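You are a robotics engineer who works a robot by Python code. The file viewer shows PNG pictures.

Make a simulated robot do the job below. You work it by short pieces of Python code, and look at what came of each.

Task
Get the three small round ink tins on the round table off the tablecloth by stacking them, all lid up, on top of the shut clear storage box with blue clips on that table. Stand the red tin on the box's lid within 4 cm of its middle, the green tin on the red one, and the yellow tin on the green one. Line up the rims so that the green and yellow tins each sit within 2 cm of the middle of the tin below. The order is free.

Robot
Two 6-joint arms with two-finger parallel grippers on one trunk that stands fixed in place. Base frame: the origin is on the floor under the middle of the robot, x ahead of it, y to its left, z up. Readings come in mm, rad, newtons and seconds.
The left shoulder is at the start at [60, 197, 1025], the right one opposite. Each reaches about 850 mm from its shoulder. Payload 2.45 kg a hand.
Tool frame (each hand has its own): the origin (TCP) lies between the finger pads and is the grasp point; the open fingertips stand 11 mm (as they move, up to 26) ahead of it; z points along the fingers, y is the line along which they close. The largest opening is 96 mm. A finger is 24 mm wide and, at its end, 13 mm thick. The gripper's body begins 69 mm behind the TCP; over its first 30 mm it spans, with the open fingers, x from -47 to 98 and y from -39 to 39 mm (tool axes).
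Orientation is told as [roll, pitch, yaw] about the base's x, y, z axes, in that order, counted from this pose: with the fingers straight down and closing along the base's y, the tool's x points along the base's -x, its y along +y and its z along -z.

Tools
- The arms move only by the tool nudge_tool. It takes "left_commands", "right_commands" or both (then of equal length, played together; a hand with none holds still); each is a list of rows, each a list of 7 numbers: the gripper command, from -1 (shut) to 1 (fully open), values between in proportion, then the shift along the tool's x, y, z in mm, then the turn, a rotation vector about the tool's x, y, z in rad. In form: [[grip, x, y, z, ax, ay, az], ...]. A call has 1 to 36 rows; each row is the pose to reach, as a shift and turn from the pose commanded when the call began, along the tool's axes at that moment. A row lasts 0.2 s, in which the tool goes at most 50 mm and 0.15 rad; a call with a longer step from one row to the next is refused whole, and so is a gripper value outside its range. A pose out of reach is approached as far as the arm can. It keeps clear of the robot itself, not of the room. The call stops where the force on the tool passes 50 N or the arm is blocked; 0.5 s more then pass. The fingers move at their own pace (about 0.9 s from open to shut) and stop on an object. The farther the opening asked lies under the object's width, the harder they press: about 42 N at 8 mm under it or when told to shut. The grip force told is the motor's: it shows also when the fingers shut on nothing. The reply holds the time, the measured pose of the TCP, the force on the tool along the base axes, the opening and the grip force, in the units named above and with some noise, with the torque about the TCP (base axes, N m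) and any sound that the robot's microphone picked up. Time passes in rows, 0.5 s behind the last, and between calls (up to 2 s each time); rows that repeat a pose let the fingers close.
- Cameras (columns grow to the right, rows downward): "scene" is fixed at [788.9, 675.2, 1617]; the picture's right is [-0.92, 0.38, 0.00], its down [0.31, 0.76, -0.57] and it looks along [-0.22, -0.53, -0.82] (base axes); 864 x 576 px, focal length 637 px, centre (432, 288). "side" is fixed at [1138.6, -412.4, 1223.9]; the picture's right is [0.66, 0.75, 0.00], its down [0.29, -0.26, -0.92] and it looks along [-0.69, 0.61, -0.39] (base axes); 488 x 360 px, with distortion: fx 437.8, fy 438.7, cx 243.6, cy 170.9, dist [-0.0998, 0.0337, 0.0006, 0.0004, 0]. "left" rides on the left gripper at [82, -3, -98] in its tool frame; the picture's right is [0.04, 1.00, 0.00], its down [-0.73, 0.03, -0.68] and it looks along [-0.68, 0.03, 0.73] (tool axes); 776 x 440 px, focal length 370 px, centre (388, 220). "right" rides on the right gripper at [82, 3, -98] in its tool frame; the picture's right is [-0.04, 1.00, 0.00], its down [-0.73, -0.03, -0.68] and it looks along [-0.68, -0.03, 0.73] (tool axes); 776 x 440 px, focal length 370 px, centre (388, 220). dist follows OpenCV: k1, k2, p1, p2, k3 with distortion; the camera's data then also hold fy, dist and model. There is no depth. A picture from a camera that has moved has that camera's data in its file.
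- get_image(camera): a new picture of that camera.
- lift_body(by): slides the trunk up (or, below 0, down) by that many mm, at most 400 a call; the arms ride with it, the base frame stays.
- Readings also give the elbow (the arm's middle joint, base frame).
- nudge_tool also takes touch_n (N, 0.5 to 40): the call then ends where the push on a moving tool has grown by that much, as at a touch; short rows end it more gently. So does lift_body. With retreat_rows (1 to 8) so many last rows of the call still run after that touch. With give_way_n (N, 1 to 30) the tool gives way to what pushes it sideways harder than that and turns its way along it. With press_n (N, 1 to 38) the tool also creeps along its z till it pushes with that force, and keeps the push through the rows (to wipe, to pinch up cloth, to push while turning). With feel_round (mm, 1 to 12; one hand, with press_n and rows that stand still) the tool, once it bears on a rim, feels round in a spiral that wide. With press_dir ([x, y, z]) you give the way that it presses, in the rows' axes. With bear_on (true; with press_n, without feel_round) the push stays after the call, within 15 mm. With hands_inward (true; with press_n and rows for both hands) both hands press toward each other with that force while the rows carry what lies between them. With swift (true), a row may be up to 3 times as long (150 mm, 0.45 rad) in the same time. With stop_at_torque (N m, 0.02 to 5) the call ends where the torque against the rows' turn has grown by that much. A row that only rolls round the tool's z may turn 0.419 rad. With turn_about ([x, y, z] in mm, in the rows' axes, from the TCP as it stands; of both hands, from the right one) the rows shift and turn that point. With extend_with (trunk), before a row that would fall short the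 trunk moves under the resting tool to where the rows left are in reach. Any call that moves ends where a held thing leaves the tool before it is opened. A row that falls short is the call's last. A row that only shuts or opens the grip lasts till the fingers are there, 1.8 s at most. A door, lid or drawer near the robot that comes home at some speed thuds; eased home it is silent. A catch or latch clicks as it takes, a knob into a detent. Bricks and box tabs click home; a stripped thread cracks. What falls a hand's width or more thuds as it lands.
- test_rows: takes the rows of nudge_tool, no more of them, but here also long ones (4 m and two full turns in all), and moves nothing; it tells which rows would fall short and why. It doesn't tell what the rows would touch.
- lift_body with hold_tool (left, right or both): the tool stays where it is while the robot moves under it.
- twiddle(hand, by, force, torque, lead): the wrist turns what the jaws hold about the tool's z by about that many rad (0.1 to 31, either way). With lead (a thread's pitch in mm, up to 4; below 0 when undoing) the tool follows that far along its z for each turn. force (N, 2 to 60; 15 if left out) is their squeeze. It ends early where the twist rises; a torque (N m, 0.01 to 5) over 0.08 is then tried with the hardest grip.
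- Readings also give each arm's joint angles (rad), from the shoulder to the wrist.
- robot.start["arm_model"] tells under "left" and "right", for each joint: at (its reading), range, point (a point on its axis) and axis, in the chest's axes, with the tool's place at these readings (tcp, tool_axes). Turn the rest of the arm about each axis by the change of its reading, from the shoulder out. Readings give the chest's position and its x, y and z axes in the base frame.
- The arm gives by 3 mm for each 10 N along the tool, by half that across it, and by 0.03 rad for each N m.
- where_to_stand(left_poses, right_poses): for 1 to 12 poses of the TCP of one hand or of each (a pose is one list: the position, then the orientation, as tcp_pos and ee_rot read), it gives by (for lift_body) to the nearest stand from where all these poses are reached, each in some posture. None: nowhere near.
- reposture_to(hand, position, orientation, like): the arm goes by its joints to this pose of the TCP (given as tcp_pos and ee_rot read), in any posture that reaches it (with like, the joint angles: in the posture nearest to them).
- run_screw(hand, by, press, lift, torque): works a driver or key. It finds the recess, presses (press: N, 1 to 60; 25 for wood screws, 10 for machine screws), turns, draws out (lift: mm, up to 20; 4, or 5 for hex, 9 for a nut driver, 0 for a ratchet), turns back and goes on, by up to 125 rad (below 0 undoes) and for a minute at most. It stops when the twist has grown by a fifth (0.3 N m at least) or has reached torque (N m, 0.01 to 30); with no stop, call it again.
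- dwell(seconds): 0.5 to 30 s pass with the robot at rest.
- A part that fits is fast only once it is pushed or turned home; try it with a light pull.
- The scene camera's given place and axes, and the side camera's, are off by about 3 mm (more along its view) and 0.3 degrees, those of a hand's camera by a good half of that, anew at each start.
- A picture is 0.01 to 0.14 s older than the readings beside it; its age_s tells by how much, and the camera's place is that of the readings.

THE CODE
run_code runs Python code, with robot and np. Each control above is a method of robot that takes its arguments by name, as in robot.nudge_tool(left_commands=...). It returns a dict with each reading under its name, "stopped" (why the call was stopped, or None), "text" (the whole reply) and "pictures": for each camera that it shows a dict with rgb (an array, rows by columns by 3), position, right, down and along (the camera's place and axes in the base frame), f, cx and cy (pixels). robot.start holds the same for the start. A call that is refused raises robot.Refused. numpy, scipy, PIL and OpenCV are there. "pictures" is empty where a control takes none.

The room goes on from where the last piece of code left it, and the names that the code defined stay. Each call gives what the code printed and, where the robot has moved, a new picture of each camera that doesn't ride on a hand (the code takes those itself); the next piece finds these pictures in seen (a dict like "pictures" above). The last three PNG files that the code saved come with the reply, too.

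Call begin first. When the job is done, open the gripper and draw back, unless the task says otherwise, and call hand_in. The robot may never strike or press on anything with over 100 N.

Request:
begin()

```text
The code runs in /workdir/runs/start0.
time: 0.0
left_tcp_pos: [391.0, 293.3, 1037.0]
left_ee_rot: [-0.001, -0.001, 0.002]
left_contact_force: [-1.5, 0.0, -0.5]
left_torque: [-0.03, -0.03, 0.01]
left_width: 95.7
left_finger_force: 0.0
left_joint angles: [0.035, 0.052, 0.0, 1.937, -0.382, 1.164, 0.119]
left_elbow: [112.9, 313.6, 1334.6]
right_tcp_pos: [581.2, -198.7, 1025.4]
right_ee_rot: [-0.001, 0.001, 0.0]
right_contact_force: [-1.0, 0.1, 0.6]
right_torque: [-0.03, -0.02, 0.0]
right_width: 96.1
right_finger_force: 0.1
right_joint angles: [-0.14, 0.677, 0.0, 1.134, -0.353, 1.391, 0.215]
right_elbow: [296.6, -247.8, 1261.5]
trunk travel left (down, up): [-500.0, 90.0]
chest position: [3.4, 0.6, 1029.7]
chest axes: [[1.0, -0.0002, -0.0031], [0.0002, 1.0, -0.0001], [0.0031, 0.0001, 1.0]]
at 0 s; pictures: scene, side
```

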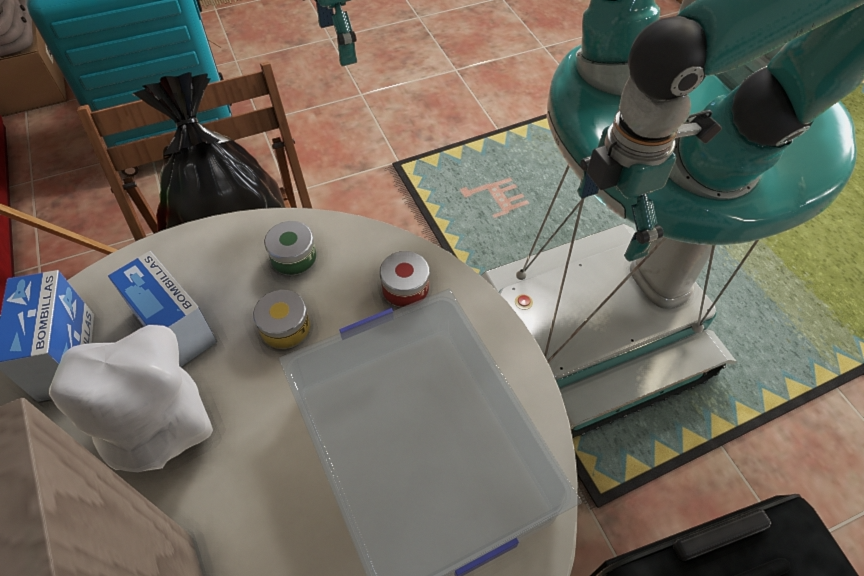

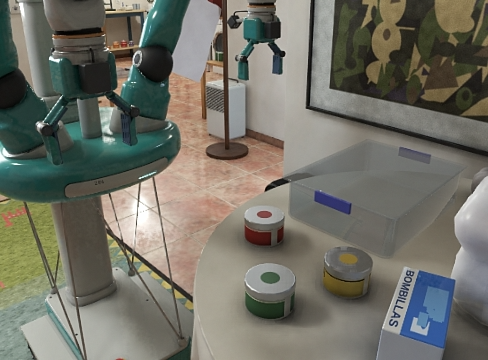

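```python
from PIL import Image
import cv2, json
print(robot.start.keys())
print(robot.start['arm_model'])
P={}
for c in ['scene','side','left','right']:
    r=robot.get_image(camera=c)
    P[c]=r['pictures'][c]
    print(c,{k:v for k,v in P[c].items() if k!='rgb'})
Image.fromarray(P['left']['rgb']).save('l.png')
Image.fromarray(P['right']['rgb']).save('r.png')
Image.fromarray(P['scene']['rgb'][180:576,220:620]).resize((1200,1188),Image.BICUBIC).save('s.png')
print(r['text'])
```

```text
dict_keys(['stopped', 'text', 'time', 'left_tcp_pos', 'left_ee_rot', 'left_contact_force', 'left_torque', 'left_width', 'left_finger_force', 'left_joint angles', 'left_elbow', 'right_tcp_pos', 'right_ee_rot', 'right_contact_force', 'right_torque', 'right_width', 'right_finger_force', 'right_joint angles', 'right_elbow', 'trunk travel left (down, up)', 'chest position', 'chest axes', 'pictures', 'arm_model'])
{'left': {'at': [0.03473, 0.05271, 0.0, 1.93801, -0.38135, 1.16326, 0.11903], 'range': [[-2.25147, 2.25147], [-1.46608, 2.05949], [0.0, 0.0], [0.03491, 2.56563], [-2.86234, 2.86234], [-2.00713, 2.00713], [-3.00197, 3.00197]], 'point': [[57.3, 142.9, -153.6], [56.9, 197.1, -5.1], [61.9, 231.6, 89.1], [109.0, 312.8, 306.8], [206.7, 314.3, 301.4], [383.9, 293.0, 225.6], [384.3, 293.0, 155.6]], 'axis': [[-0.0029, 0.3428, 0.9394], [-0.0337, 0.9388, -0.3427], [0.0, 0.0, 0.0], [-0.0337, 0.9388, -0.3427], [-0.9138, 0.1099, 0.3911], [0.1194, 0.9928, -0.0001], [-0.0056, 0.0008, 1.0]], 'slides': [False, False, False, False, False, False, False], 'tcp': [385.2, 292.9, 4.0], 'tool_axes': [[-1.0, 0.0006, -0.0056], [0.0006, 1.0, -0.0008], [0.0056, -0.0008, -1.0]]}, 'right': {'at': [-0.14032, 0.67701, 0.0, 1.13481, -0.35203, 1.39033, 0.2145], 'range': [[-2.25147, 2.25147], [-1.46608, 2.05949], [0.0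, 0.0], [0.03491, 2.56563], [-2.86234, 2.86234], [-2.00713, 2.00713], [-3.00197, 3.00197]], 'point': [[57.3, -143.1, -153.6], [56.9, -197.3, -5.1], [118.9, -215.9, 71.7], [291.2, -248.0, 231.3], [387.3, -239.6, 248.2], [573.9, -199.0, 214.3], [574.2, -198.9, 144.3]], 'axis': [[0.0029, 0.343, -0.9393], [-0.1409, 0.9301, 0.3392], [0.0, 0.0, 0.0], [-0.1409, 0.9301, 0.3392], [0.9621, 0.2094, -0.1746], [-0.2127, 0.9771, -0.0003], [0.0049, 0.0008, -1.0]], 'slides': [False, False, False, False, False, False, False], 'tcp': [575.0, -198.8, -7.3], 'tool_axes': [[-1.0, 0.0001, -0.0049], [0.0001, 1.0, 0.0008], [0.0049, 0.0008, -1.0]]}}
scene {'position': array([ 788.9,  675.2, 1617. ]), 'right': array([-0.9233,  0.3841,  0.    ]), 'down': array([ 0.3149,  0.757 , -0.5726]), 'along': array([-0.2199, -0.5287, -0.8198]), 'f': 637.1, 'cx': 432.0, 'cy': 288.0, 'age_s': 0.089}
side {'position': array([1138.6, -412.4, 1223.9]), 'right': array([0.6586, 0.7525, 0.    ]), 'down': array([ 0.2919, -0.2554, -0.9217]), 'along': array([-0.6936,  0.607 , -0.3878]), 'f': 437.8, 'cx': 243.6, 'cy': 170.9, 'fy': 438.7, 'dist': array([-0.0998,  0.0337,  0.0006,  0.0004,  0.    ]), 'model': 'radial', 'age_s': 0.095}
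left {'position': array([ 309.2,  291.1, 1134.2]), 'right': array([-0.0412,  0.9991, -0.0013]), 'down': array([0.7341, 0.0311, 0.6784]), 'along': array([ 0.6778,  0.027 , -0.7347]), 'f': 370.1, 'cx': 388.0, 'cy': 220.0, 'age_s': 0.025}
right {'position': array([ 499.3, -197.6, 1122.8]), 'right': array([0.0422, 0.9991, 0.0013]), 'down': array([ 0.7339, -0.0319,  0.6785]), 'along': array([ 0.6779, -0.0277, -0.7346]), 'f': 370.1, 'cx': 388.0, 'cy': 220.0, 'age_s': 0.044}
taken
at 0 s; pictures: l.png, r.png, s.png
```

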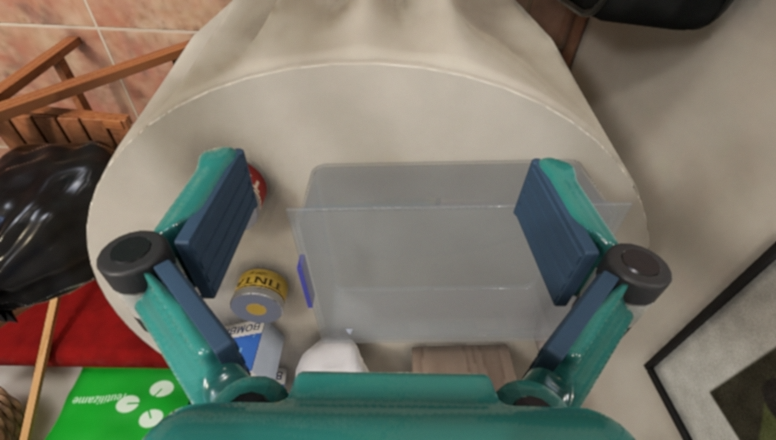

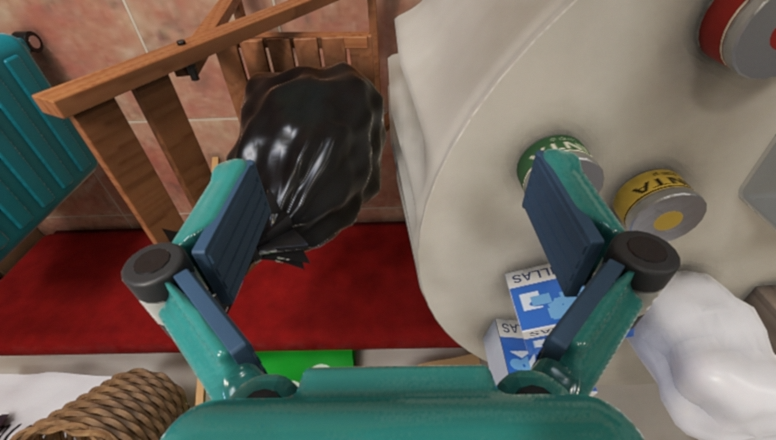

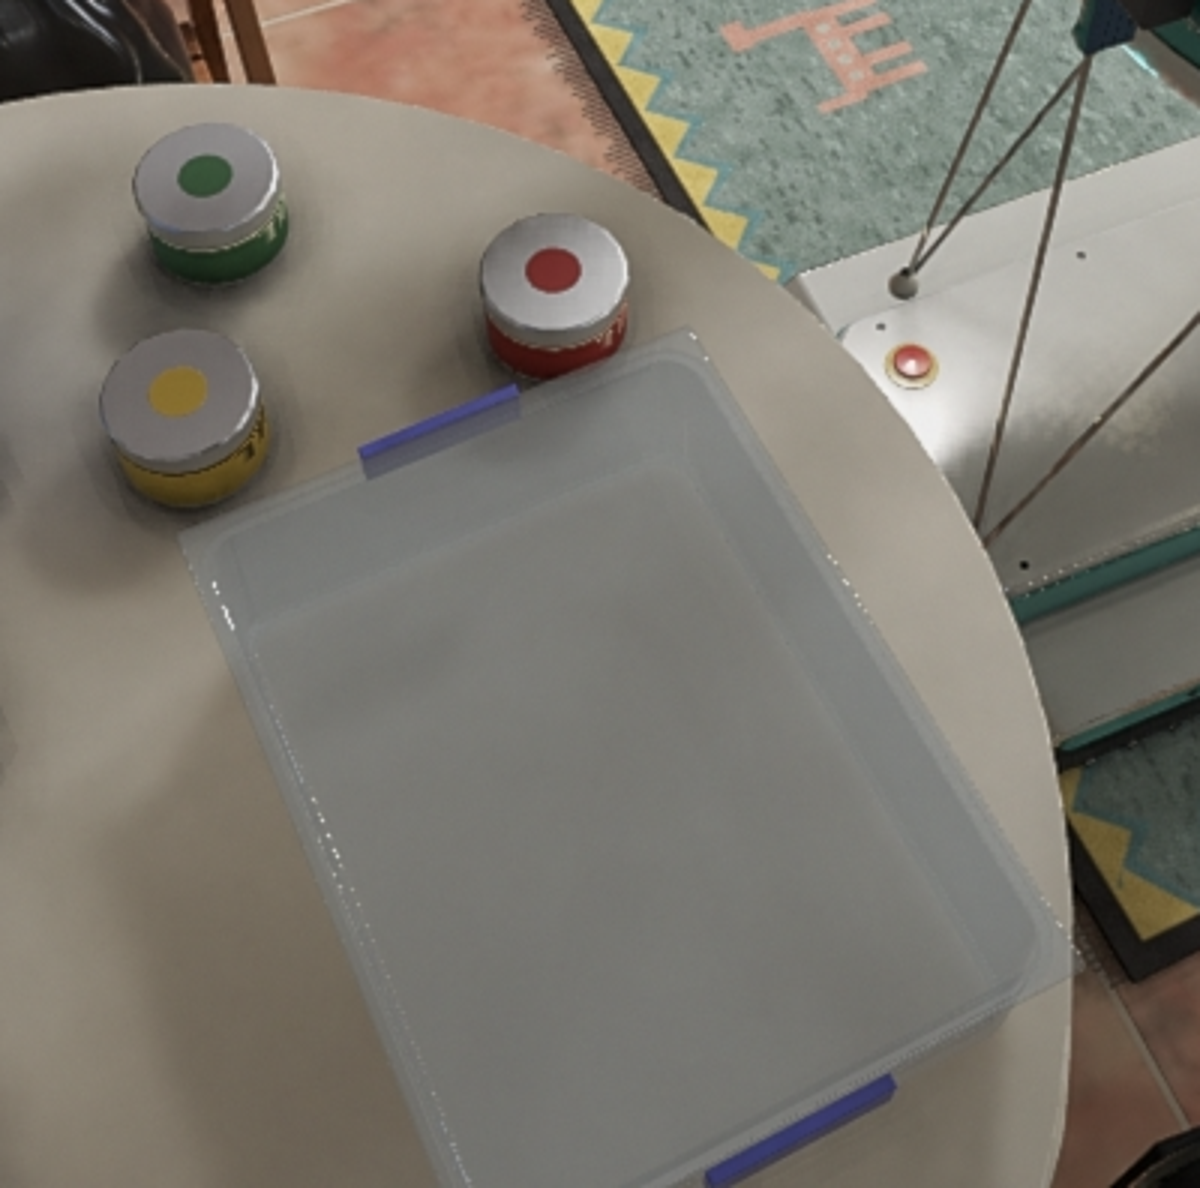

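```python
from scipy.spatial.transform import Rotation as Rot
def ray(p,u,v):
    if 'dist' in p:
        K=np.array([[p['f'],0,p['cx']],[0,p['fy'],p['cy']],[0,0,1]])
        x,y=cv2.undistortPoints(np.array([[[u,v]]],float),K,np.array(p['dist']))[0,0]
    else:
        x=(u-p['cx'])/p['f']; y=(v-p['cy'])/p['f']
    d=np.array(p['along'])+x*np.array(p['right'])+y*np.array(p['down'])
    return np.array(p['position'],float), d/np.linalg.norm(d)
def proj(p,X):
    X=np.array(X,float)-p['position']
    z=X@p['along']; x=X@p['right']/z; y=X@p['down']/z
    if 'dist' in p:
        k1,k2,p1,p2,k3=p['dist']; r2=x*x+y*y; f=1+k1*r2+k2*r2**2+k3*r2**3
        x,y=x*f+2*p1*x*y+p2*(r2+2*x*x), y*f+p1*(r2+2*y*y)+2*p2*x*y
        return np.stack([p['cx']+p['f']*x,p['cy']+p['fy']*y],-1)
    return np.stack([p['cx']+p['f']*x,p['cy']+p['f']*y],-1)
def tri(obs):
    A=np.zeros((3,3));b=np.zeros(3)
    for p,u,v in obs:
        o,d=ray(p,u,v); M=np.eye(3)-np.outer(d,d); A+=M;b+=M@o
    X=np.linalg.solve(A,b)
    return X,[np.round(proj(p,X)-[u,v],1) for p,u,v in obs]
def onz(p,u,v,z):
    o,d=ray(p,u,v); return o+d*(z-o[2])/d[2]
def crop(p,x0,y0,x1,y1,s,name):
    im=Image.fromarray(p['rgb'][y0:y1,x0:x1]).resize(((x1-x0)*s,(y1-y0)*s),Image.BICUBIC); im.save(name)
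np.set_printoptions(precision=2,suppress=True)
print('red',tri([(P['scene'],404.3,270),(P['side'],264,214)]))
print('green',tri([(P['scene'],288.3,238.5),(P['side'],270,276.5)]))
print('yellow',tri([(P['scene'],279.5,310.5),(P['side'],347,258),(P['right'],669,220),(P['left'],256.5,309.5)]))
crop(P['side'],220,120,488,340,5,'a.png')
crop(P['left'],200,120,660,400,3,'b.png')
```

```text
red (array([600.91, 111.21, 817.8 ]), [array([ 0.1, -0.3]), array([0.2, 0.1])])
green (array([751.47, -19.79, 817.93]), [array([ 0.1, -0.2]), array([0.1, 0.1])])
yellow (array([798.73, 110.17, 815.09]), [array([1.5, 0.6]), array([-0.1,  1. ]), array([0.4, 1. ]), array([-0.7,  1. ])])
at 0 s; pictures: a.png, b.png
```

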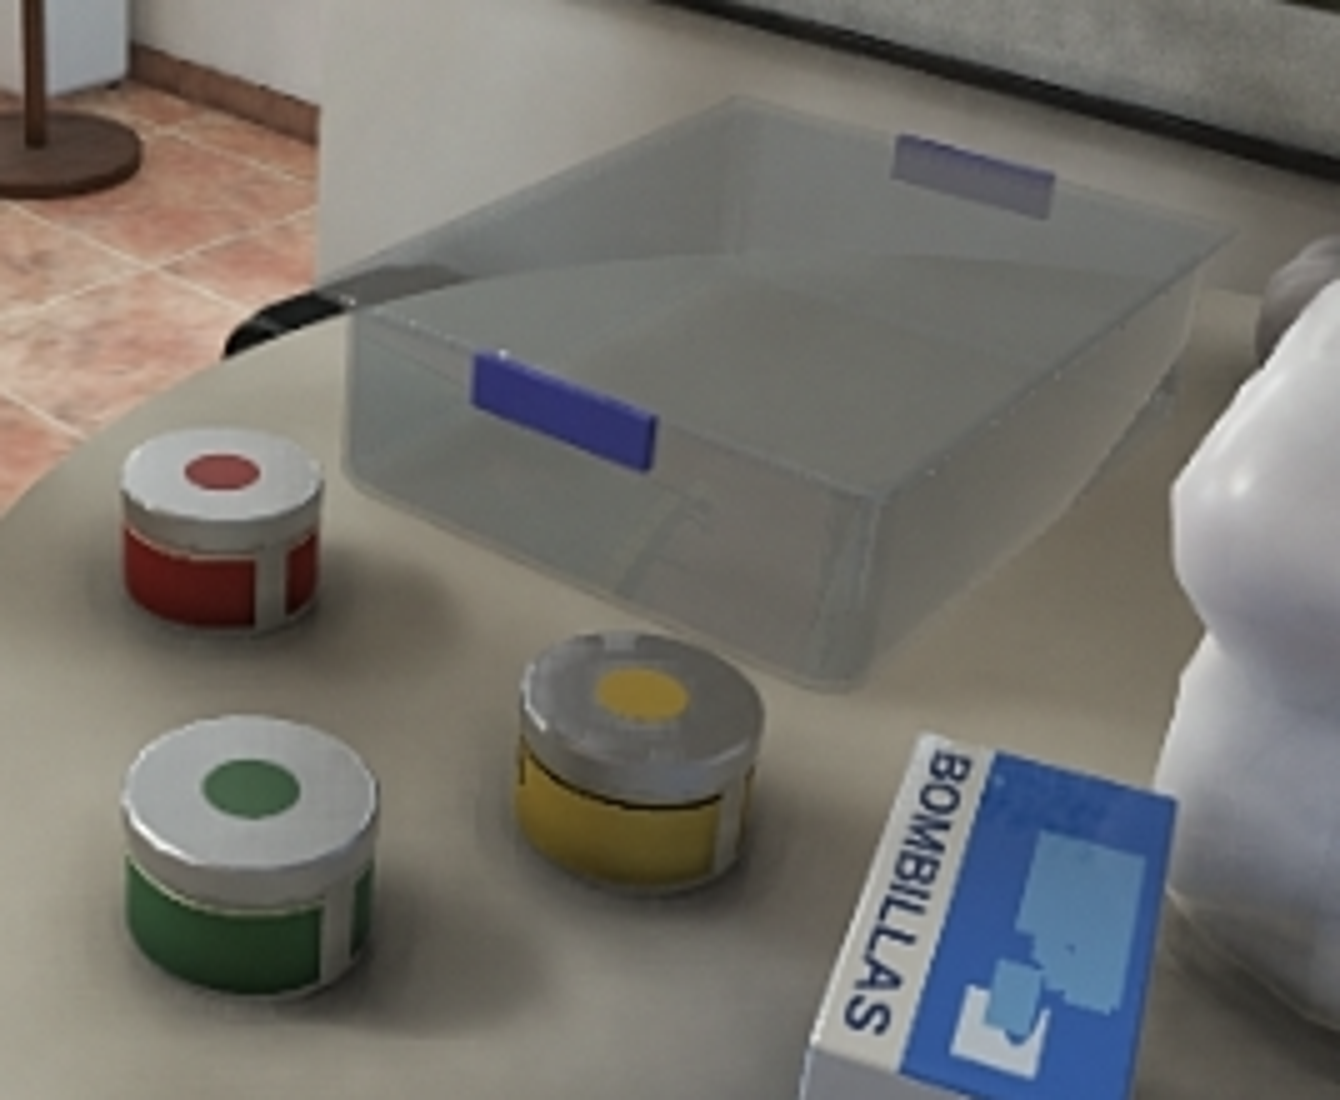

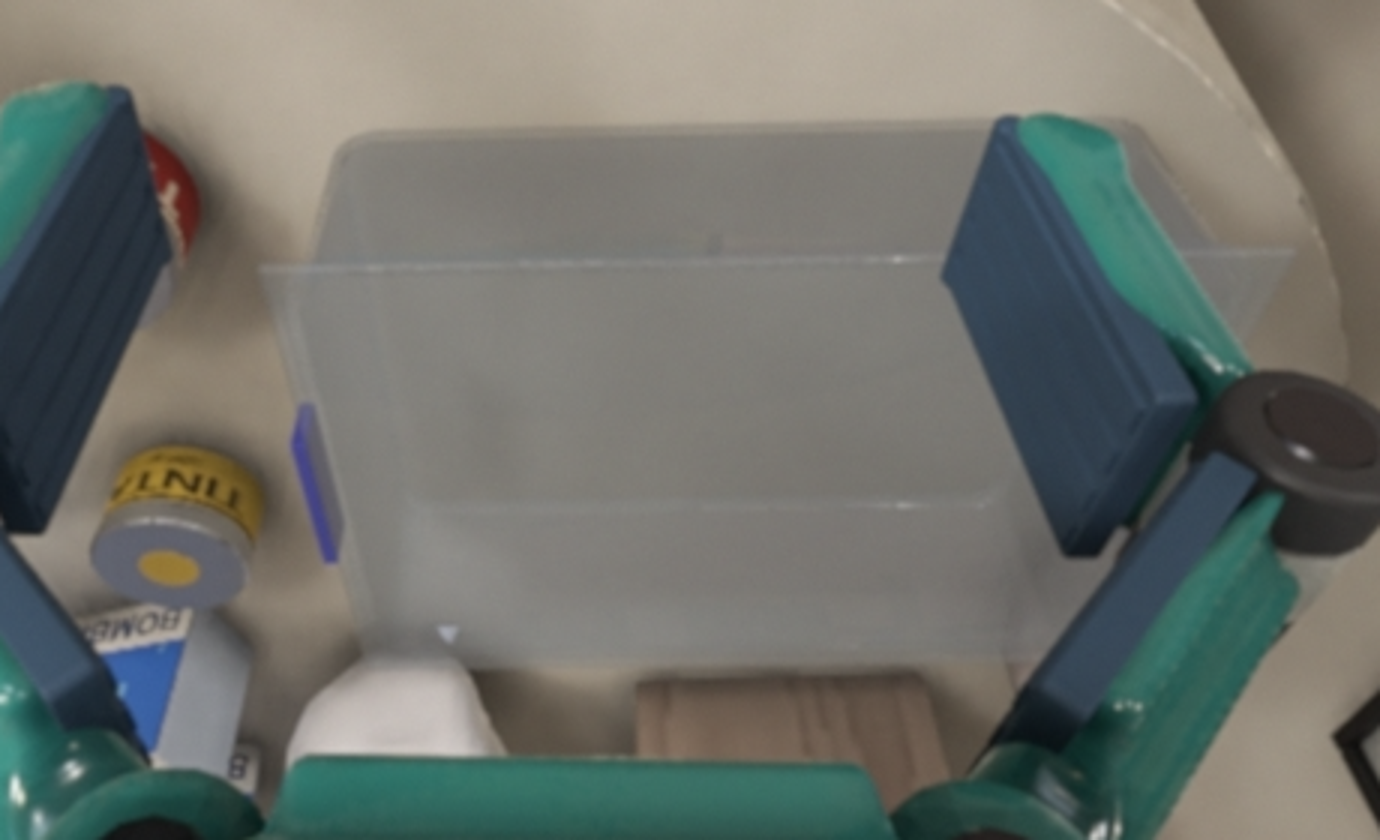

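```python
A,e=tri([(P['scene'],280,359),(P['side'],396,219.4)]);print('A',A,e)
B,e=tri([(P['scene'],450.7,289),(P['side'],281,177.6),(P['left'],286.7,209.3)]);print('B',B,e)
C,e=tri([(P['scene'],582.3,502.7),(P['side'],367,139),(P['left'],631.7,203)]);print('C',C,e)
zb=np.mean([A[2],B[2],C[2]])
D=onz(P['side'],468,166.4,zb);print('D',D, A+C-B)
print('mid',(A+C)/2,(B+D)/2)
# tin diameter
for nm,l,r in [('red',(220+480/3,180+275/3),(220+630/3,180+270/3)),('green',(220+134/3,180+185/3),(220+280/3,180+175/3)),('yel',(220+100/3,180+400/3),(220+259/3,180+390/3))]:
    print(nm,np.linalg.norm(onz(P['scene'],*l,817)-onz(P['scene'],*r,817)))
# table height: bottom front of green tin in side view
for z in [760,765,770,775,780]:
    X=onz(P['side'],220+250/5,120+1000/5,z); print(z,X,np.linalg.norm(X[:2]-[751.5,-19.8]))
print('bust?',tri([(P['scene'],155,328),(P['right'],680,273)]))
```

```text
A [819.46 215.27 858.66] [array([-0.1,  0. ]), array([-0.1, -0. ])]
B [559.07 198.03 855.12] [array([1.2, 0.8]), array([-0.3,  0.4]), array([-1.1,  2. ])]
C [537.61 539.96 857.14] [array([2.7, 0.8]), array([-0.9,  1.1]), array([-0.8,  4.3])]
D [798.12 563.34 856.98] [797.99 557.2  860.69]
mid [678.53 377.61 857.9 ] [678.59 380.69 856.05]
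red 78.04325030773377
green 78.10113747570789
yel 78.54183705803746
760 [774.37 -40.32 760.  ] 30.72770484790372
765 [778.3  -44.33 765.  ] 36.32968963334217
770 [782.22 -48.34 770.  ] 41.93434361533961
775 [786.15 -52.35 775.  ] 47.54072277535455
780 [790.08 -56.36 780.  ] 53.148281171794935
bust? (array([922.88, 135.6 , 849.96]), [array([38.6, 12.5]), array([-20.9,  36.1])])
at 0 s; pictures: none, as the robot has not moved
```

```python
R0=np.diag([-1.,1,-1])
def Rm(rpy): return Rot.from_euler('xyz',rpy).as_matrix()@R0
def rpy_of(R): return Rot.from_matrix(R@R0.T).as_euler('xyz')
def ori(t,yaw): return [0,-np.radians(t),np.radians(yaw)]
T={'red':np.array([600.9,111.2]),'green':np.array([751.5,-19.8]),'yellow':np.array([799.,110.5])}
BOX=np.array([678.6,379.])
for t in [25,30,35,40,45]:
  for nm,xy,yaws in [('red',T['red'],[0]),('green',T['green'],[-17,0]),('yellow',T['yellow'],[-7,4]),('box',BOX,[0,16])]:
    for yw in yaws:
        zs=[795,900] if nm!='box' else [885,1030]
        r=robot.where_to_stand(left_poses=[[*xy,z,*ori(t,yw)] for z in zs])
        print(t,nm,yw,r['text'].replace('\n',' ')[:150])
```

```text
25 red 0 by: 0.0
25 green -17 by: None
25 green 0 by: None
25 yellow -7 by: None
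25 yellow 4 by: None
25 box 0 by: 0.0
25 box 16 by: 0.0
30 red 0 by: 0.0
30 green -17 by: None
30 green 0 by: None
30 yellow -7 by: None
30 yellow 4 by: None
30 box 0 by: 0.0
30 box 16 by: 0.0
35 red 0 by: 0.0
35 green -17 by: None
35 green 0 by: None
35 yellow -7 by: None
35 yellow 4 by: None
35 box 0 by: 0.0
35 box 16 by: 0.0
40 red 0 by: 0.0
40 green -17 by: 0.0
40 green 0 by: None
40 yellow -7 by: None
40 yellow 4 by: None
40 box 0 by: 0.0
40 box 16 by: 0.0
45 red 0 by: 0.0
45 green -17 by: 0.0
45 green 0 by: 0.0
45 yellow -7 by: 0.0
45 yellow 4 by: None
45 box 0 by: 0.0
45 box 16 by: 0.0
at 0 s; pictures: scene, side
```

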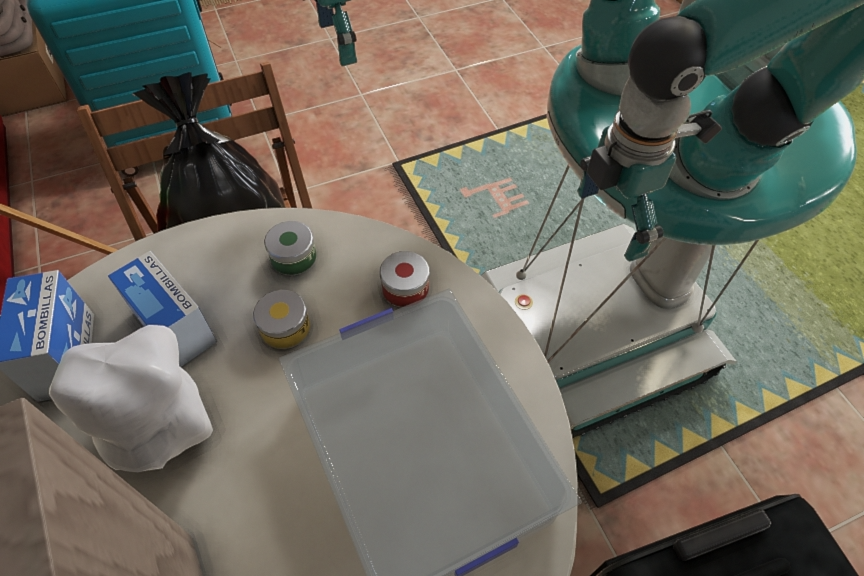

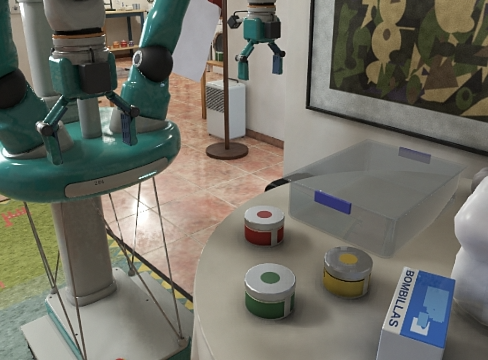

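```python
from scipy.optimize import least_squares
AM=robot.start['arm_model']
S=robot.start
def fk(q,hand='left',chest=None,pts=False):
    m=AM[hand]; Rr=np.eye(3); tt=np.zeros(3); out=[]
    for i in range(7):
        p=np.array(m['point'][i]); a=np.array(m['axis'][i]); out.append(Rr@p+tt)
        if np.linalg.norm(a)<.5: continue
        Ri=Rot.from_rotvec(a/np.linalg.norm(a)*(q[i]-m['at'][i])).as_matrix()
        tt=tt+Rr@(p-Ri@p); Rr=Rr@Ri
    cp=np.array(S['chest position']) if chest is None else chest
    Ca=np.array(S['chest axes']).T
    X=Ca@(Rr@np.array(m['tcp'])+tt)+cp; R=Ca@Rr@np.array(m['tool_axes']).T
    if pts: return X,R,[Ca@o+cp for o in out]
    return X,R
def ik(X,R,q0,hand='left',chest=None):
    rg=np.array(AM[hand]['range']); idx=[0,1,3,4,5,6]
    def f(v):
        q=np.zeros(7);q[idx]=v; x,r=fk(q,hand,chest)
        return np.r_[x-X,300*Rot.from_matrix(r@R.T).as_rotvec()]
    s=least_squares(f,np.clip(np.array(q0)[idx],rg[idx,0]+1e-3,rg[idx,1]-1e-3),bounds=(rg[idx,0],rg[idx,1]))
    q=np.zeros(7);q[idx]=s.x; return q,np.linalg.norm(s.fun)
q0=S['left_joint angles']; print(fk(q0)[0],S['left_tcp_pos'])
def row_to(X,R,g,X0,Rc):
    return [g,*(Rc.T@(np.array(X)-X0)),*Rot.from_matrix(Rc.T@R).as_rotvec()]
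X0=np.array(S['left_tcp_pos']);Rc=Rm(S['left_ee_rot'])
for nm,yw,ts in [('red',0,[10,20]),('green',-17,[32,35,38,40]),('yellow',-7,[38,40,42,45]),('yellow',0,[42,45,48])]:
    for t in ts:
        X=np.r_[T[nm],796];R=Rm(ori(t,yw))
        q,e=ik(X,R,q0)
        r=robot.test_rows(left_commands=[row_to(X+[0,0,100],R,1,X0,Rc),row_to(X,R,1,X0,Rc)])
        print(nm,yw,t,q,round(e,1),r['text'].replace('\n',' ')[:300])
crop(P['scene'],540,60,760,290,4,'a.png')
crop(P['side'],0,0,320,180,4,'b.png')
```

```text
[ 388.77  293.84 1032.93] [391.0, 293.3, 1037.0]
red 0 10 [-0.15  0.98  0.    1.46 -0.62  0.67  0.61] 0.0 every row is in reach
red 0 20 [-0.16  0.92  0.    1.66 -1.02  0.45  1.01] 0.0 every row is in reach
green -17 32 [-0.27  1.42  0.    0.68 -0.5   0.61  0.22] 0.0 every row is in reach
green -17 35 [-0.26  1.38  0.    0.8  -0.59  0.49  0.32] 0.0 every row is in reach
green -17 38 [-0.26  1.35  0.    0.89 -0.71  0.39  0.44] 0.0 every row is in reach
green -17 40 [-0.26  1.34  0.    0.94 -0.82  0.33  0.55] 0.0 every row is in reach
yellow -7 38 [-0.08  1.39  0.    0.66 -0.55  0.5   0.24] 0.0 every row is in reach
yellow -7 40 [-0.08  1.36  0.    0.74 -0.62  0.42  0.32] 0.0 every row is in reach
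yellow -7 42 [-0.07  1.34  0.    0.8  -0.72  0.35  0.42] 0.0 every row is in reach
yellow -7 45 [-0.07  1.32  0.    0.88 -0.93  0.26  0.63] 0.0 every row is in reach
yellow 0 42 [-0.1   1.36  0.    0.79 -0.93  0.41  0.73] 0.0 every row is in reach
yellow 0 45 [-0.1   1.34  0.    0.87 -1.17  0.34  0.96] 0.0 every row is in reach
yellow 0 48 [-0.09  1.32  0.    0.93 -1.46  0.3   1.26] 0.0 every row is in reach
at 0 s; pictures: scene, side, a.png, b.png
```

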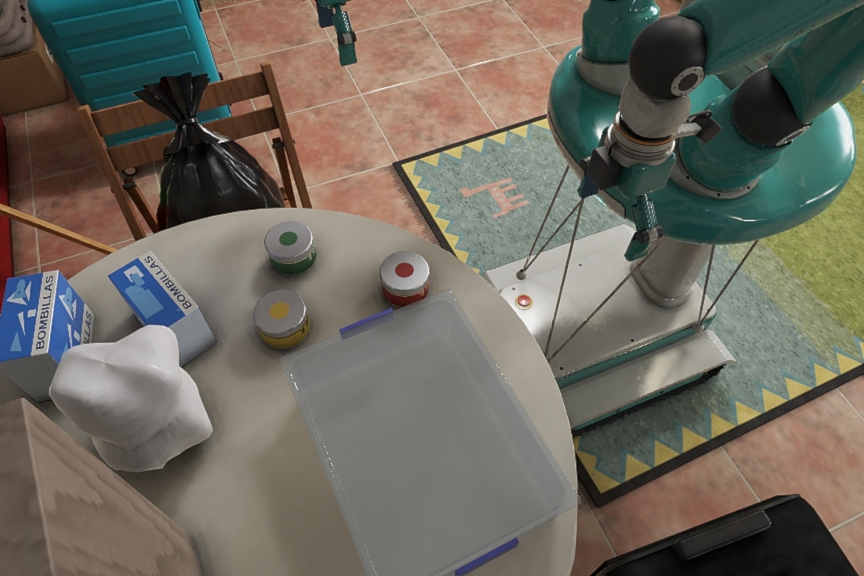

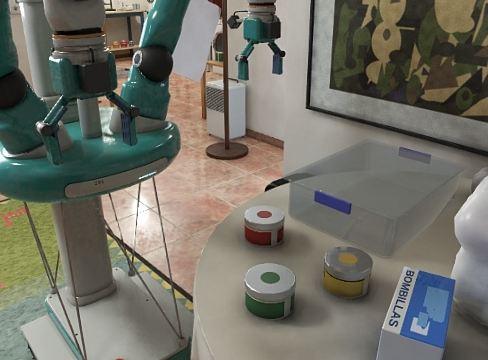

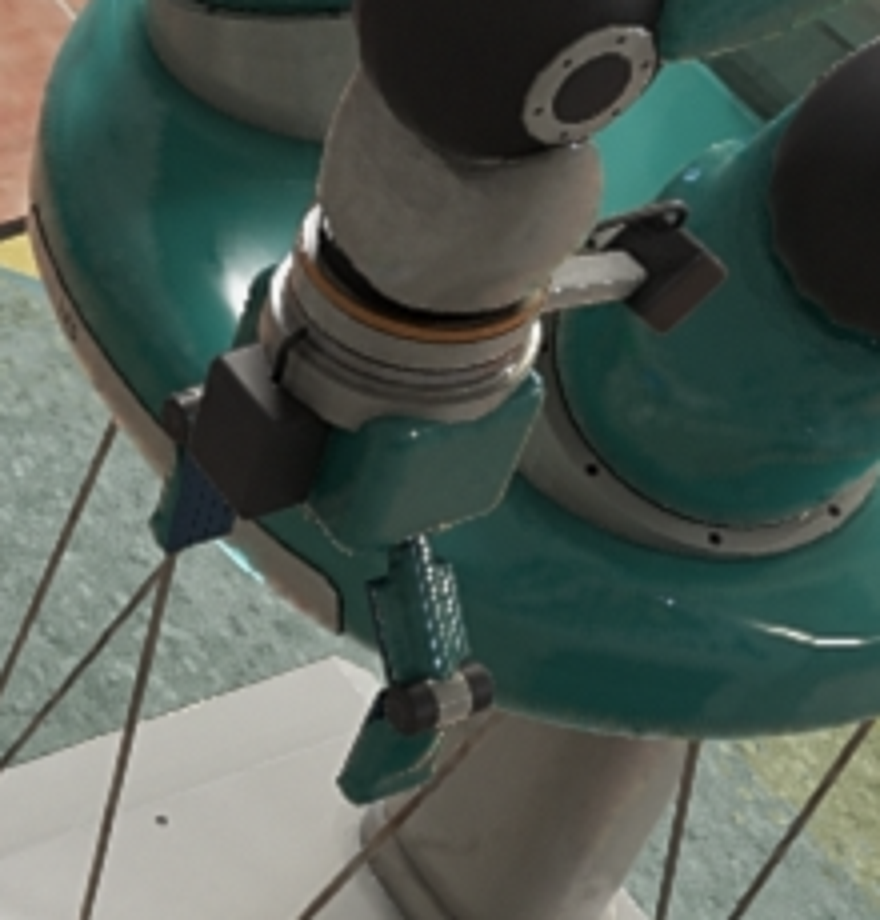

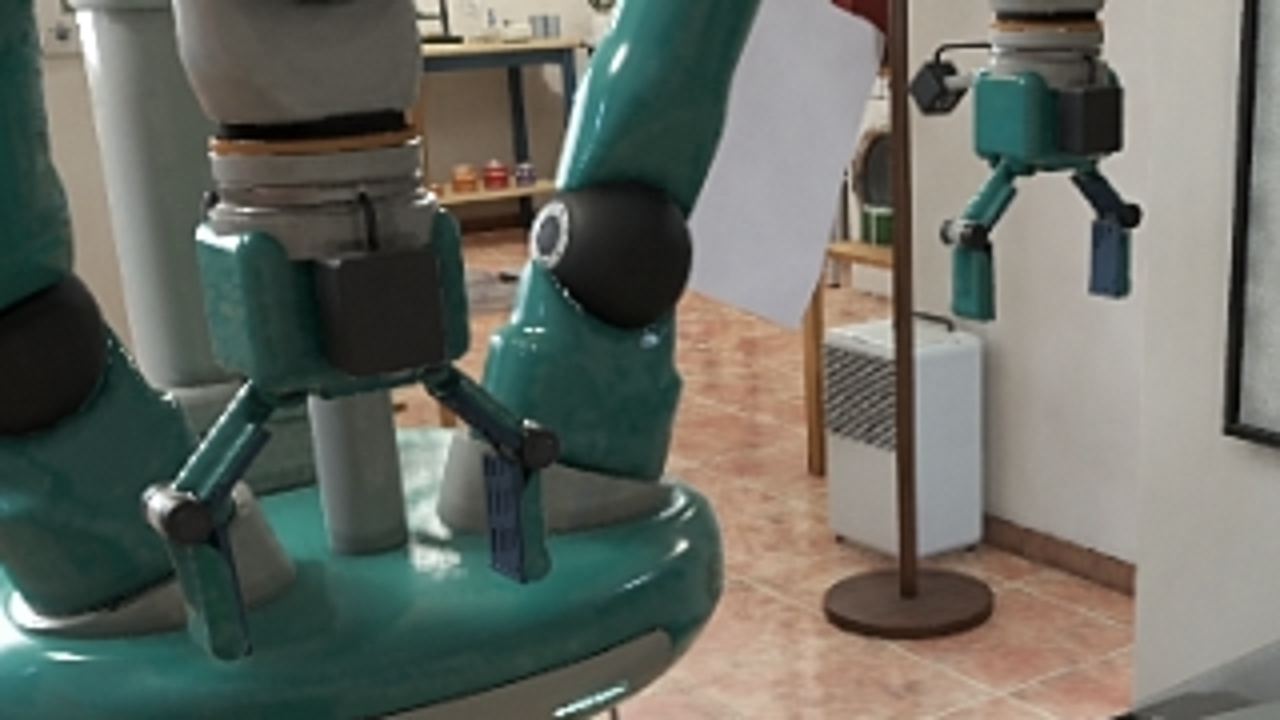

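```python
ST={'r':robot.start}
def cur(h='left'):
    r=ST['r']; return np.array(r[h+'_tcp_pos'],float),Rm(r[h+'_ee_rot'])
def show(r,h='left'):
    print('t',r['time'],'stop',r['stopped'],'pos',r[h+'_tcp_pos'],'rot',np.degrees(r[h+'_ee_rot']),'F',r[h+'_contact_force'],'Tq',r[h+'_torque'],'w',r[h+'_width'],'gf',r[h+'_finger_force'])
    for l in r['text'].split('\n'):
        if 'sound' in l.lower() or 'short' in l.lower(): print('   ',l)
def rows_for(wps,g,h='left',step=25,rstep=0.08,hold=1):
    X0,Rc=cur(h); rows=[]; Xa,Ra=X0,Rc
    for X,R in wps:
        X=np.array(X,float); rv=Rot.from_matrix(R@Ra.T).as_rotvec()
        n=int(np.ceil(max(np.linalg.norm(X-Xa)/step,np.linalg.norm(rv)/rstep,1)*1.3))
        for i in range(1,n+1):
            s=i/n; s=0.4*s+0.6*(3*s*s-2*s**3)
            rows.append(row_to(Xa+s*(X-Xa),Rot.from_rotvec(rv*s).as_matrix()@Ra,g,X0,Rc))
        Xa,Ra=X,R
    rows+= [rows[-1]]*hold
    return [[float(v) for v in r] for r in rows]
def move(wps,g,h='left',step=25,rstep=0.08,hold=1,**kw):
    rows=rows_for(wps,g,h,step,rstep,hold)
    assert len(rows)<=36,len(rows)
    t=robot.test_rows(**{h+'_commands':rows})['text']
    if 'every row is in reach' not in t: print(t); raise RuntimeError('reach')
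    r=robot.nudge_tool(**{h+'_commands':rows},**kw); ST['r']=r; show(r,h); return r
def pic(c,name=None):
    p=robot.get_image(camera=c)['pictures'][c]
    if name: Image.fromarray(p['rgb']).save(name)
    return p
Rr=Rm(ori(20,0)); G=np.r_[T['red'],796]
r=move([(G-170*Rr[:,2],Rr),(G-95*Rr[:,2],Rr)],1)
print(r['text'])
pl=pic('left','l.png')
print(proj(pl,np.r_[T['red'],817]))
```

```text
t 4.9 stop None pos [566.7, 109.9, 883.2] rot [ -0.11 -19.77   0.11] F [-0.2, 0.4, 0.3] Tq [0.04, 0.0, -0.03] w 95.7 gf 0.1
time: 4.9
left_tcp_pos: [566.7, 109.9, 883.2]
left_ee_rot: [-0.002, -0.345, 0.002]
left_contact_force: [-0.2, 0.4, 0.3]
left_torque: [0.04, 0.0, -0.03]
left_width: 95.7
left_finger_force: 0.1
left_joint angles: [-0.241, 0.686, 0.0, 1.81, -0.876, 0.536, 0.922]
left_elbow: [291.3, 224.7, 1267.3]
right_tcp_pos: [581.2, -198.4, 1025.7]
right_ee_rot: [-0.001, 0.001, 0.0]
right_contact_force: [-0.1, 0.1, 0.5]
right_torque: [0.0, -0.01, 0.01]
right_width: 96.1
right_finger_force: 0.1
right_joint angles: [-0.141, 0.674, 0.0, 1.138, -0.353, 1.391, 0.216]
right_elbow: [292.1, -248.7, 1259.5]
left joints allow a turn about the tool's z of: [3.84, -2.094]
trunk travel left (down, up): [-500.0, 90.0]
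chest position: [3.8, 0.6, 1029.0]
chest axes: [[1.0, 0.0001, -0.0039], [-0.0001, 1.0, 0.0], [0.0039, 0.0, 1.0]]
[393.18 122.96]
at 5 s; pictures: scene, side, l.png
```

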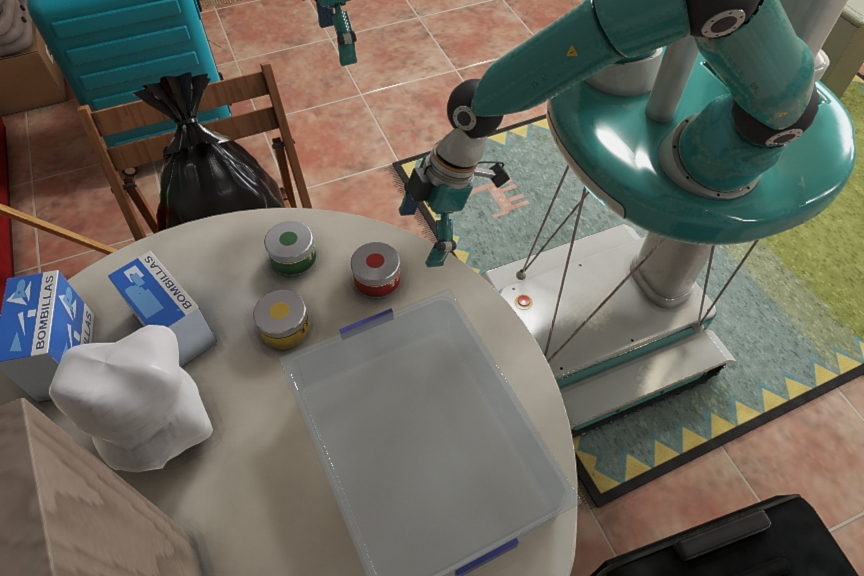

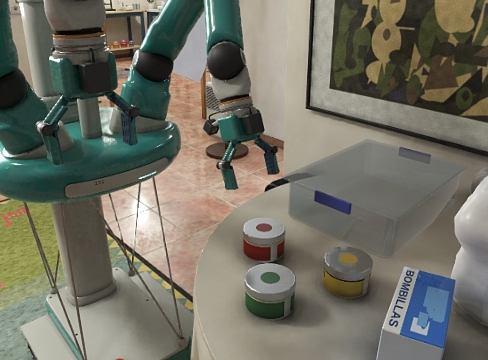

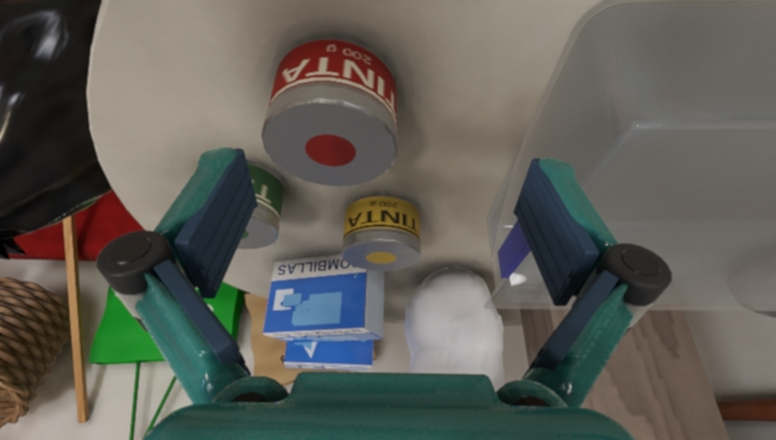

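```python
def dot(p,u,v,win,col):
    # centroid of the coloured lid dot near (u,v)
    img=p['rgb'].astype(float); u=int(round(u));v=int(round(v))
    x0,y0=max(u-win,0),max(v-win,0); sub=img[y0:v+win+1,x0:u+win+1]
    R_,G_,B_=sub[...,0],sub[...,1],sub[...,2]
    s={'red':R_-(G_+B_)/2,'green':G_-(R_+B_)/2,'yellow':(R_+G_)/2-B_}[col]
    c=s[v-y0-1:v-y0+2,u-x0-1:u-x0+2].mean(); lo=np.percentile(s,20)
    m=(s>(c+lo)/2).astype(np.uint8); n,lab=cv2.connectedComponents(m)
    k=lab[v-y0,u-x0]; assert k>0
    ys,xs=np.nonzero(lab==k); return xs.mean()+x0,ys.mean()+y0,len(xs)
for i in range(2):
    ps,pd,pl=pic('scene'),pic('side'),pic('left')
    o=[(ps,*dot(ps,375,260,16,'red')[:2]),(pd,*dot(pd,264,227,12,'red')[:2]),(pl,*dot(pl,330,150,40,'red')[:2])]
    print([x[1:] for x in o]); print(tri(o), tri(o[:2])[0], onz(*o[2],817))
    o=[(ps,*dot(ps,279,310,16,'yellow')[:2]),(pd,*dot(pd,347,258,12,'yellow')[:2]),(pl,*dot(pl,380,257,22,'yellow')[:2])]
    print('yellow',tri(o), tri(o[:2])[0], onz(*o[2],817))
    ST['r']=robot.dwell(seconds=2)
show(ST['r'])
```

```text
[(np.float64(374.6439024390244), np.float64(259.9609756097561)), (np.float64(263.5), np.float64(227.19607843137254)), (np.float64(329.70243902439023), np.float64(149.85284552845528))]
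(array([634.65,  75.16, 814.38]), [array([1.8, 0.8]), array([-0.9,  1.3]), array([0.2, 6.8])]) [637.2   75.19 818.15] [624.8   76.29 817.  ]
yellow (array([800.29, 109.19, 814.91]), [array([0.9, 0.8]), array([-0.9,  1.3]), array([0.3, 3.1])]) [801.27 109.44 817.9 ] [786.76 108.72 817.  ]
[(np.float64(374.6796116504854), np.float64(259.9805825242718)), (np.float64(263.57142857142856), np.float64(227.1734693877551)), (np.float64(329.11575562700966), np.float64(149.63665594855306))]
(array([634.65,  75.27, 814.41]), [array([1.8, 0.8]), array([-0.9,  1.3]), array([0.2, 6.8])]) [637.21  75.31 818.19] [624.83  76.4  817.  ]
yellow (array([800.21, 109.05, 814.91]), [array([0.9, 0.7]), array([-0.7,  1.2]), array([0.2, 2.9])]) [801.15 109.22 817.73] [787.14 108.67 817.  ]
t 8.9 stop None pos [567.1, 110.2, 883.0] rot [ -0.11 -19.77   0.11] F [-0.5, 0.7, 0.0] Tq [-0.02, 0.0, 0.02] w 95.7 gf 0.2
at 9 s; pictures: scene, side
```

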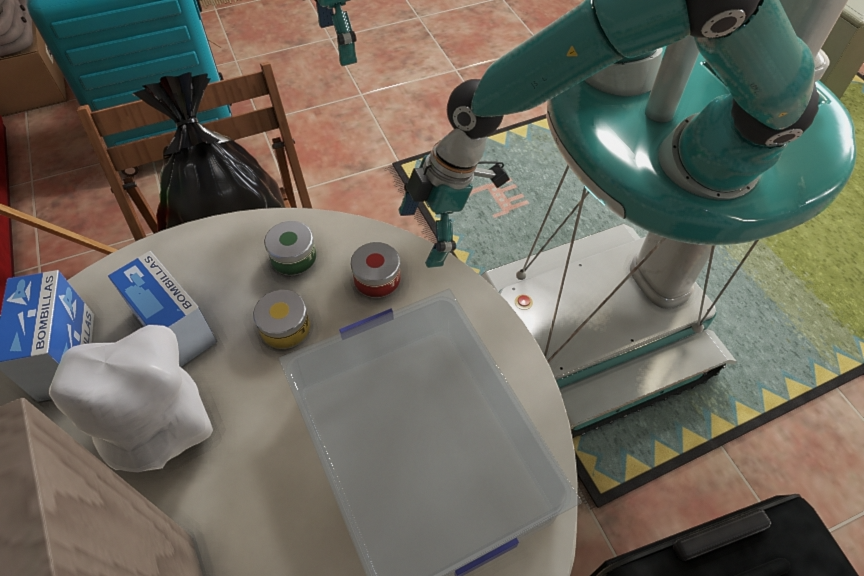

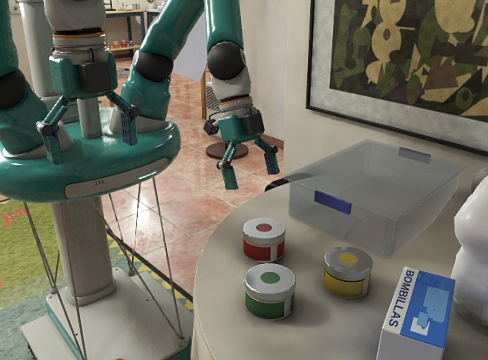

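```python
T['red']=np.array([635.,75.5])
OBS=[]  # (cam name, picture, point name, u, v)
def add(cn,p,nm,col,X,win):
    u,v=proj(p,X)
    try:
        a=dot(p,u,v,win,col); OBS.append((cn,p,nm,a[0],a[1])); print(cn,nm,np.array([u,v]),np.array(a))
    except Exception as e: print(cn,nm,'fail',e)
for cn,p,w in [('scene',ps,15),('side',pd,12)]:
    for nm in T: add(cn,p,nm,nm,np.r_[T[nm],817],w)
add('left',pl,'red','red',np.r_[T['red'],812],40); add('left',pl,'yellow','yellow',np.r_[T['yellow'],812],20)
add('left',P['left'],'yellow','yellow',np.r_[T['yellow'],814],14)
add('right',P['right'],'yellow','yellow',np.r_[T['yellow'],814],18)
G=np.r_[T['red'],793]
move([(np.array([600,50,930.]),Rm(ori(20,0)))],1)
p2=pic('left','a.png')
for nm in T: add('left',p2,nm,nm,np.r_[T[nm],812],30 if nm=='red' else 20)
move([(G-80*Rr[:,2],Rr)],1)
p3=pic('left','l.png')
add('left',p3,'red','red',np.r_[T['red'],812],45); add('left',p3,'yellow','yellow',np.r_[T['yellow'],812],22)
```

```text
scene red [376.15 259.93] [374.68 259.98 206.  ]
scene green [288.45 238.7 ] [288.02 238.04 185.  ]
scene yellow [280.63 310.6 ] [278.91 310.16 246.  ]
side red [262.91 227.3 ] [263.57 227.17  98.  ]
side green [270.13 277.08] [269.67 277.16 174.  ]
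side yellow [347.29 258.01] [347.91 258.5  141.  ]
left red [330.12 153.59] [ 329.14  149.63 1240.  ]
left yellow [382.34 257.11] [380.48 257.28 260.  ]
left yellow [256.24 309.98] [255.98 308.94 165.  ]
right yellow [669.05 220.53] [667.98 220.28 389.  ]
t 10.4 stop None pos [598.8, 49.9, 932.4] rot [  0.17 -20.23  -0.46] F [0.4, 0.3, -0.2] Tq [0.0, 0.0, -0.03] w 95.7 gf 0.0
left red [431.64  52.6 ] [ 435.89   46.38 1831.  ]
left green [302.1  165.49] [300.49 162.67 556.  ]
left yellow [444.5  197.48] [444.86 196.98 365.  ]
t 11.9 stop None pos [608.4, 76.0, 865.3] rot [  0.23 -20.11  -0.06] F [0.2, -0.3, -0.2] Tq [0.01, -0.03, 0.0] w 95.7 gf 0.2
left red [389.8  130.38] [ 390.78  124.18 2184.  ]
left yellow [421.7  257.76] [420.38 257.82 335.  ]
at 12 s; pictures: scene, side, a.png, l.png
```

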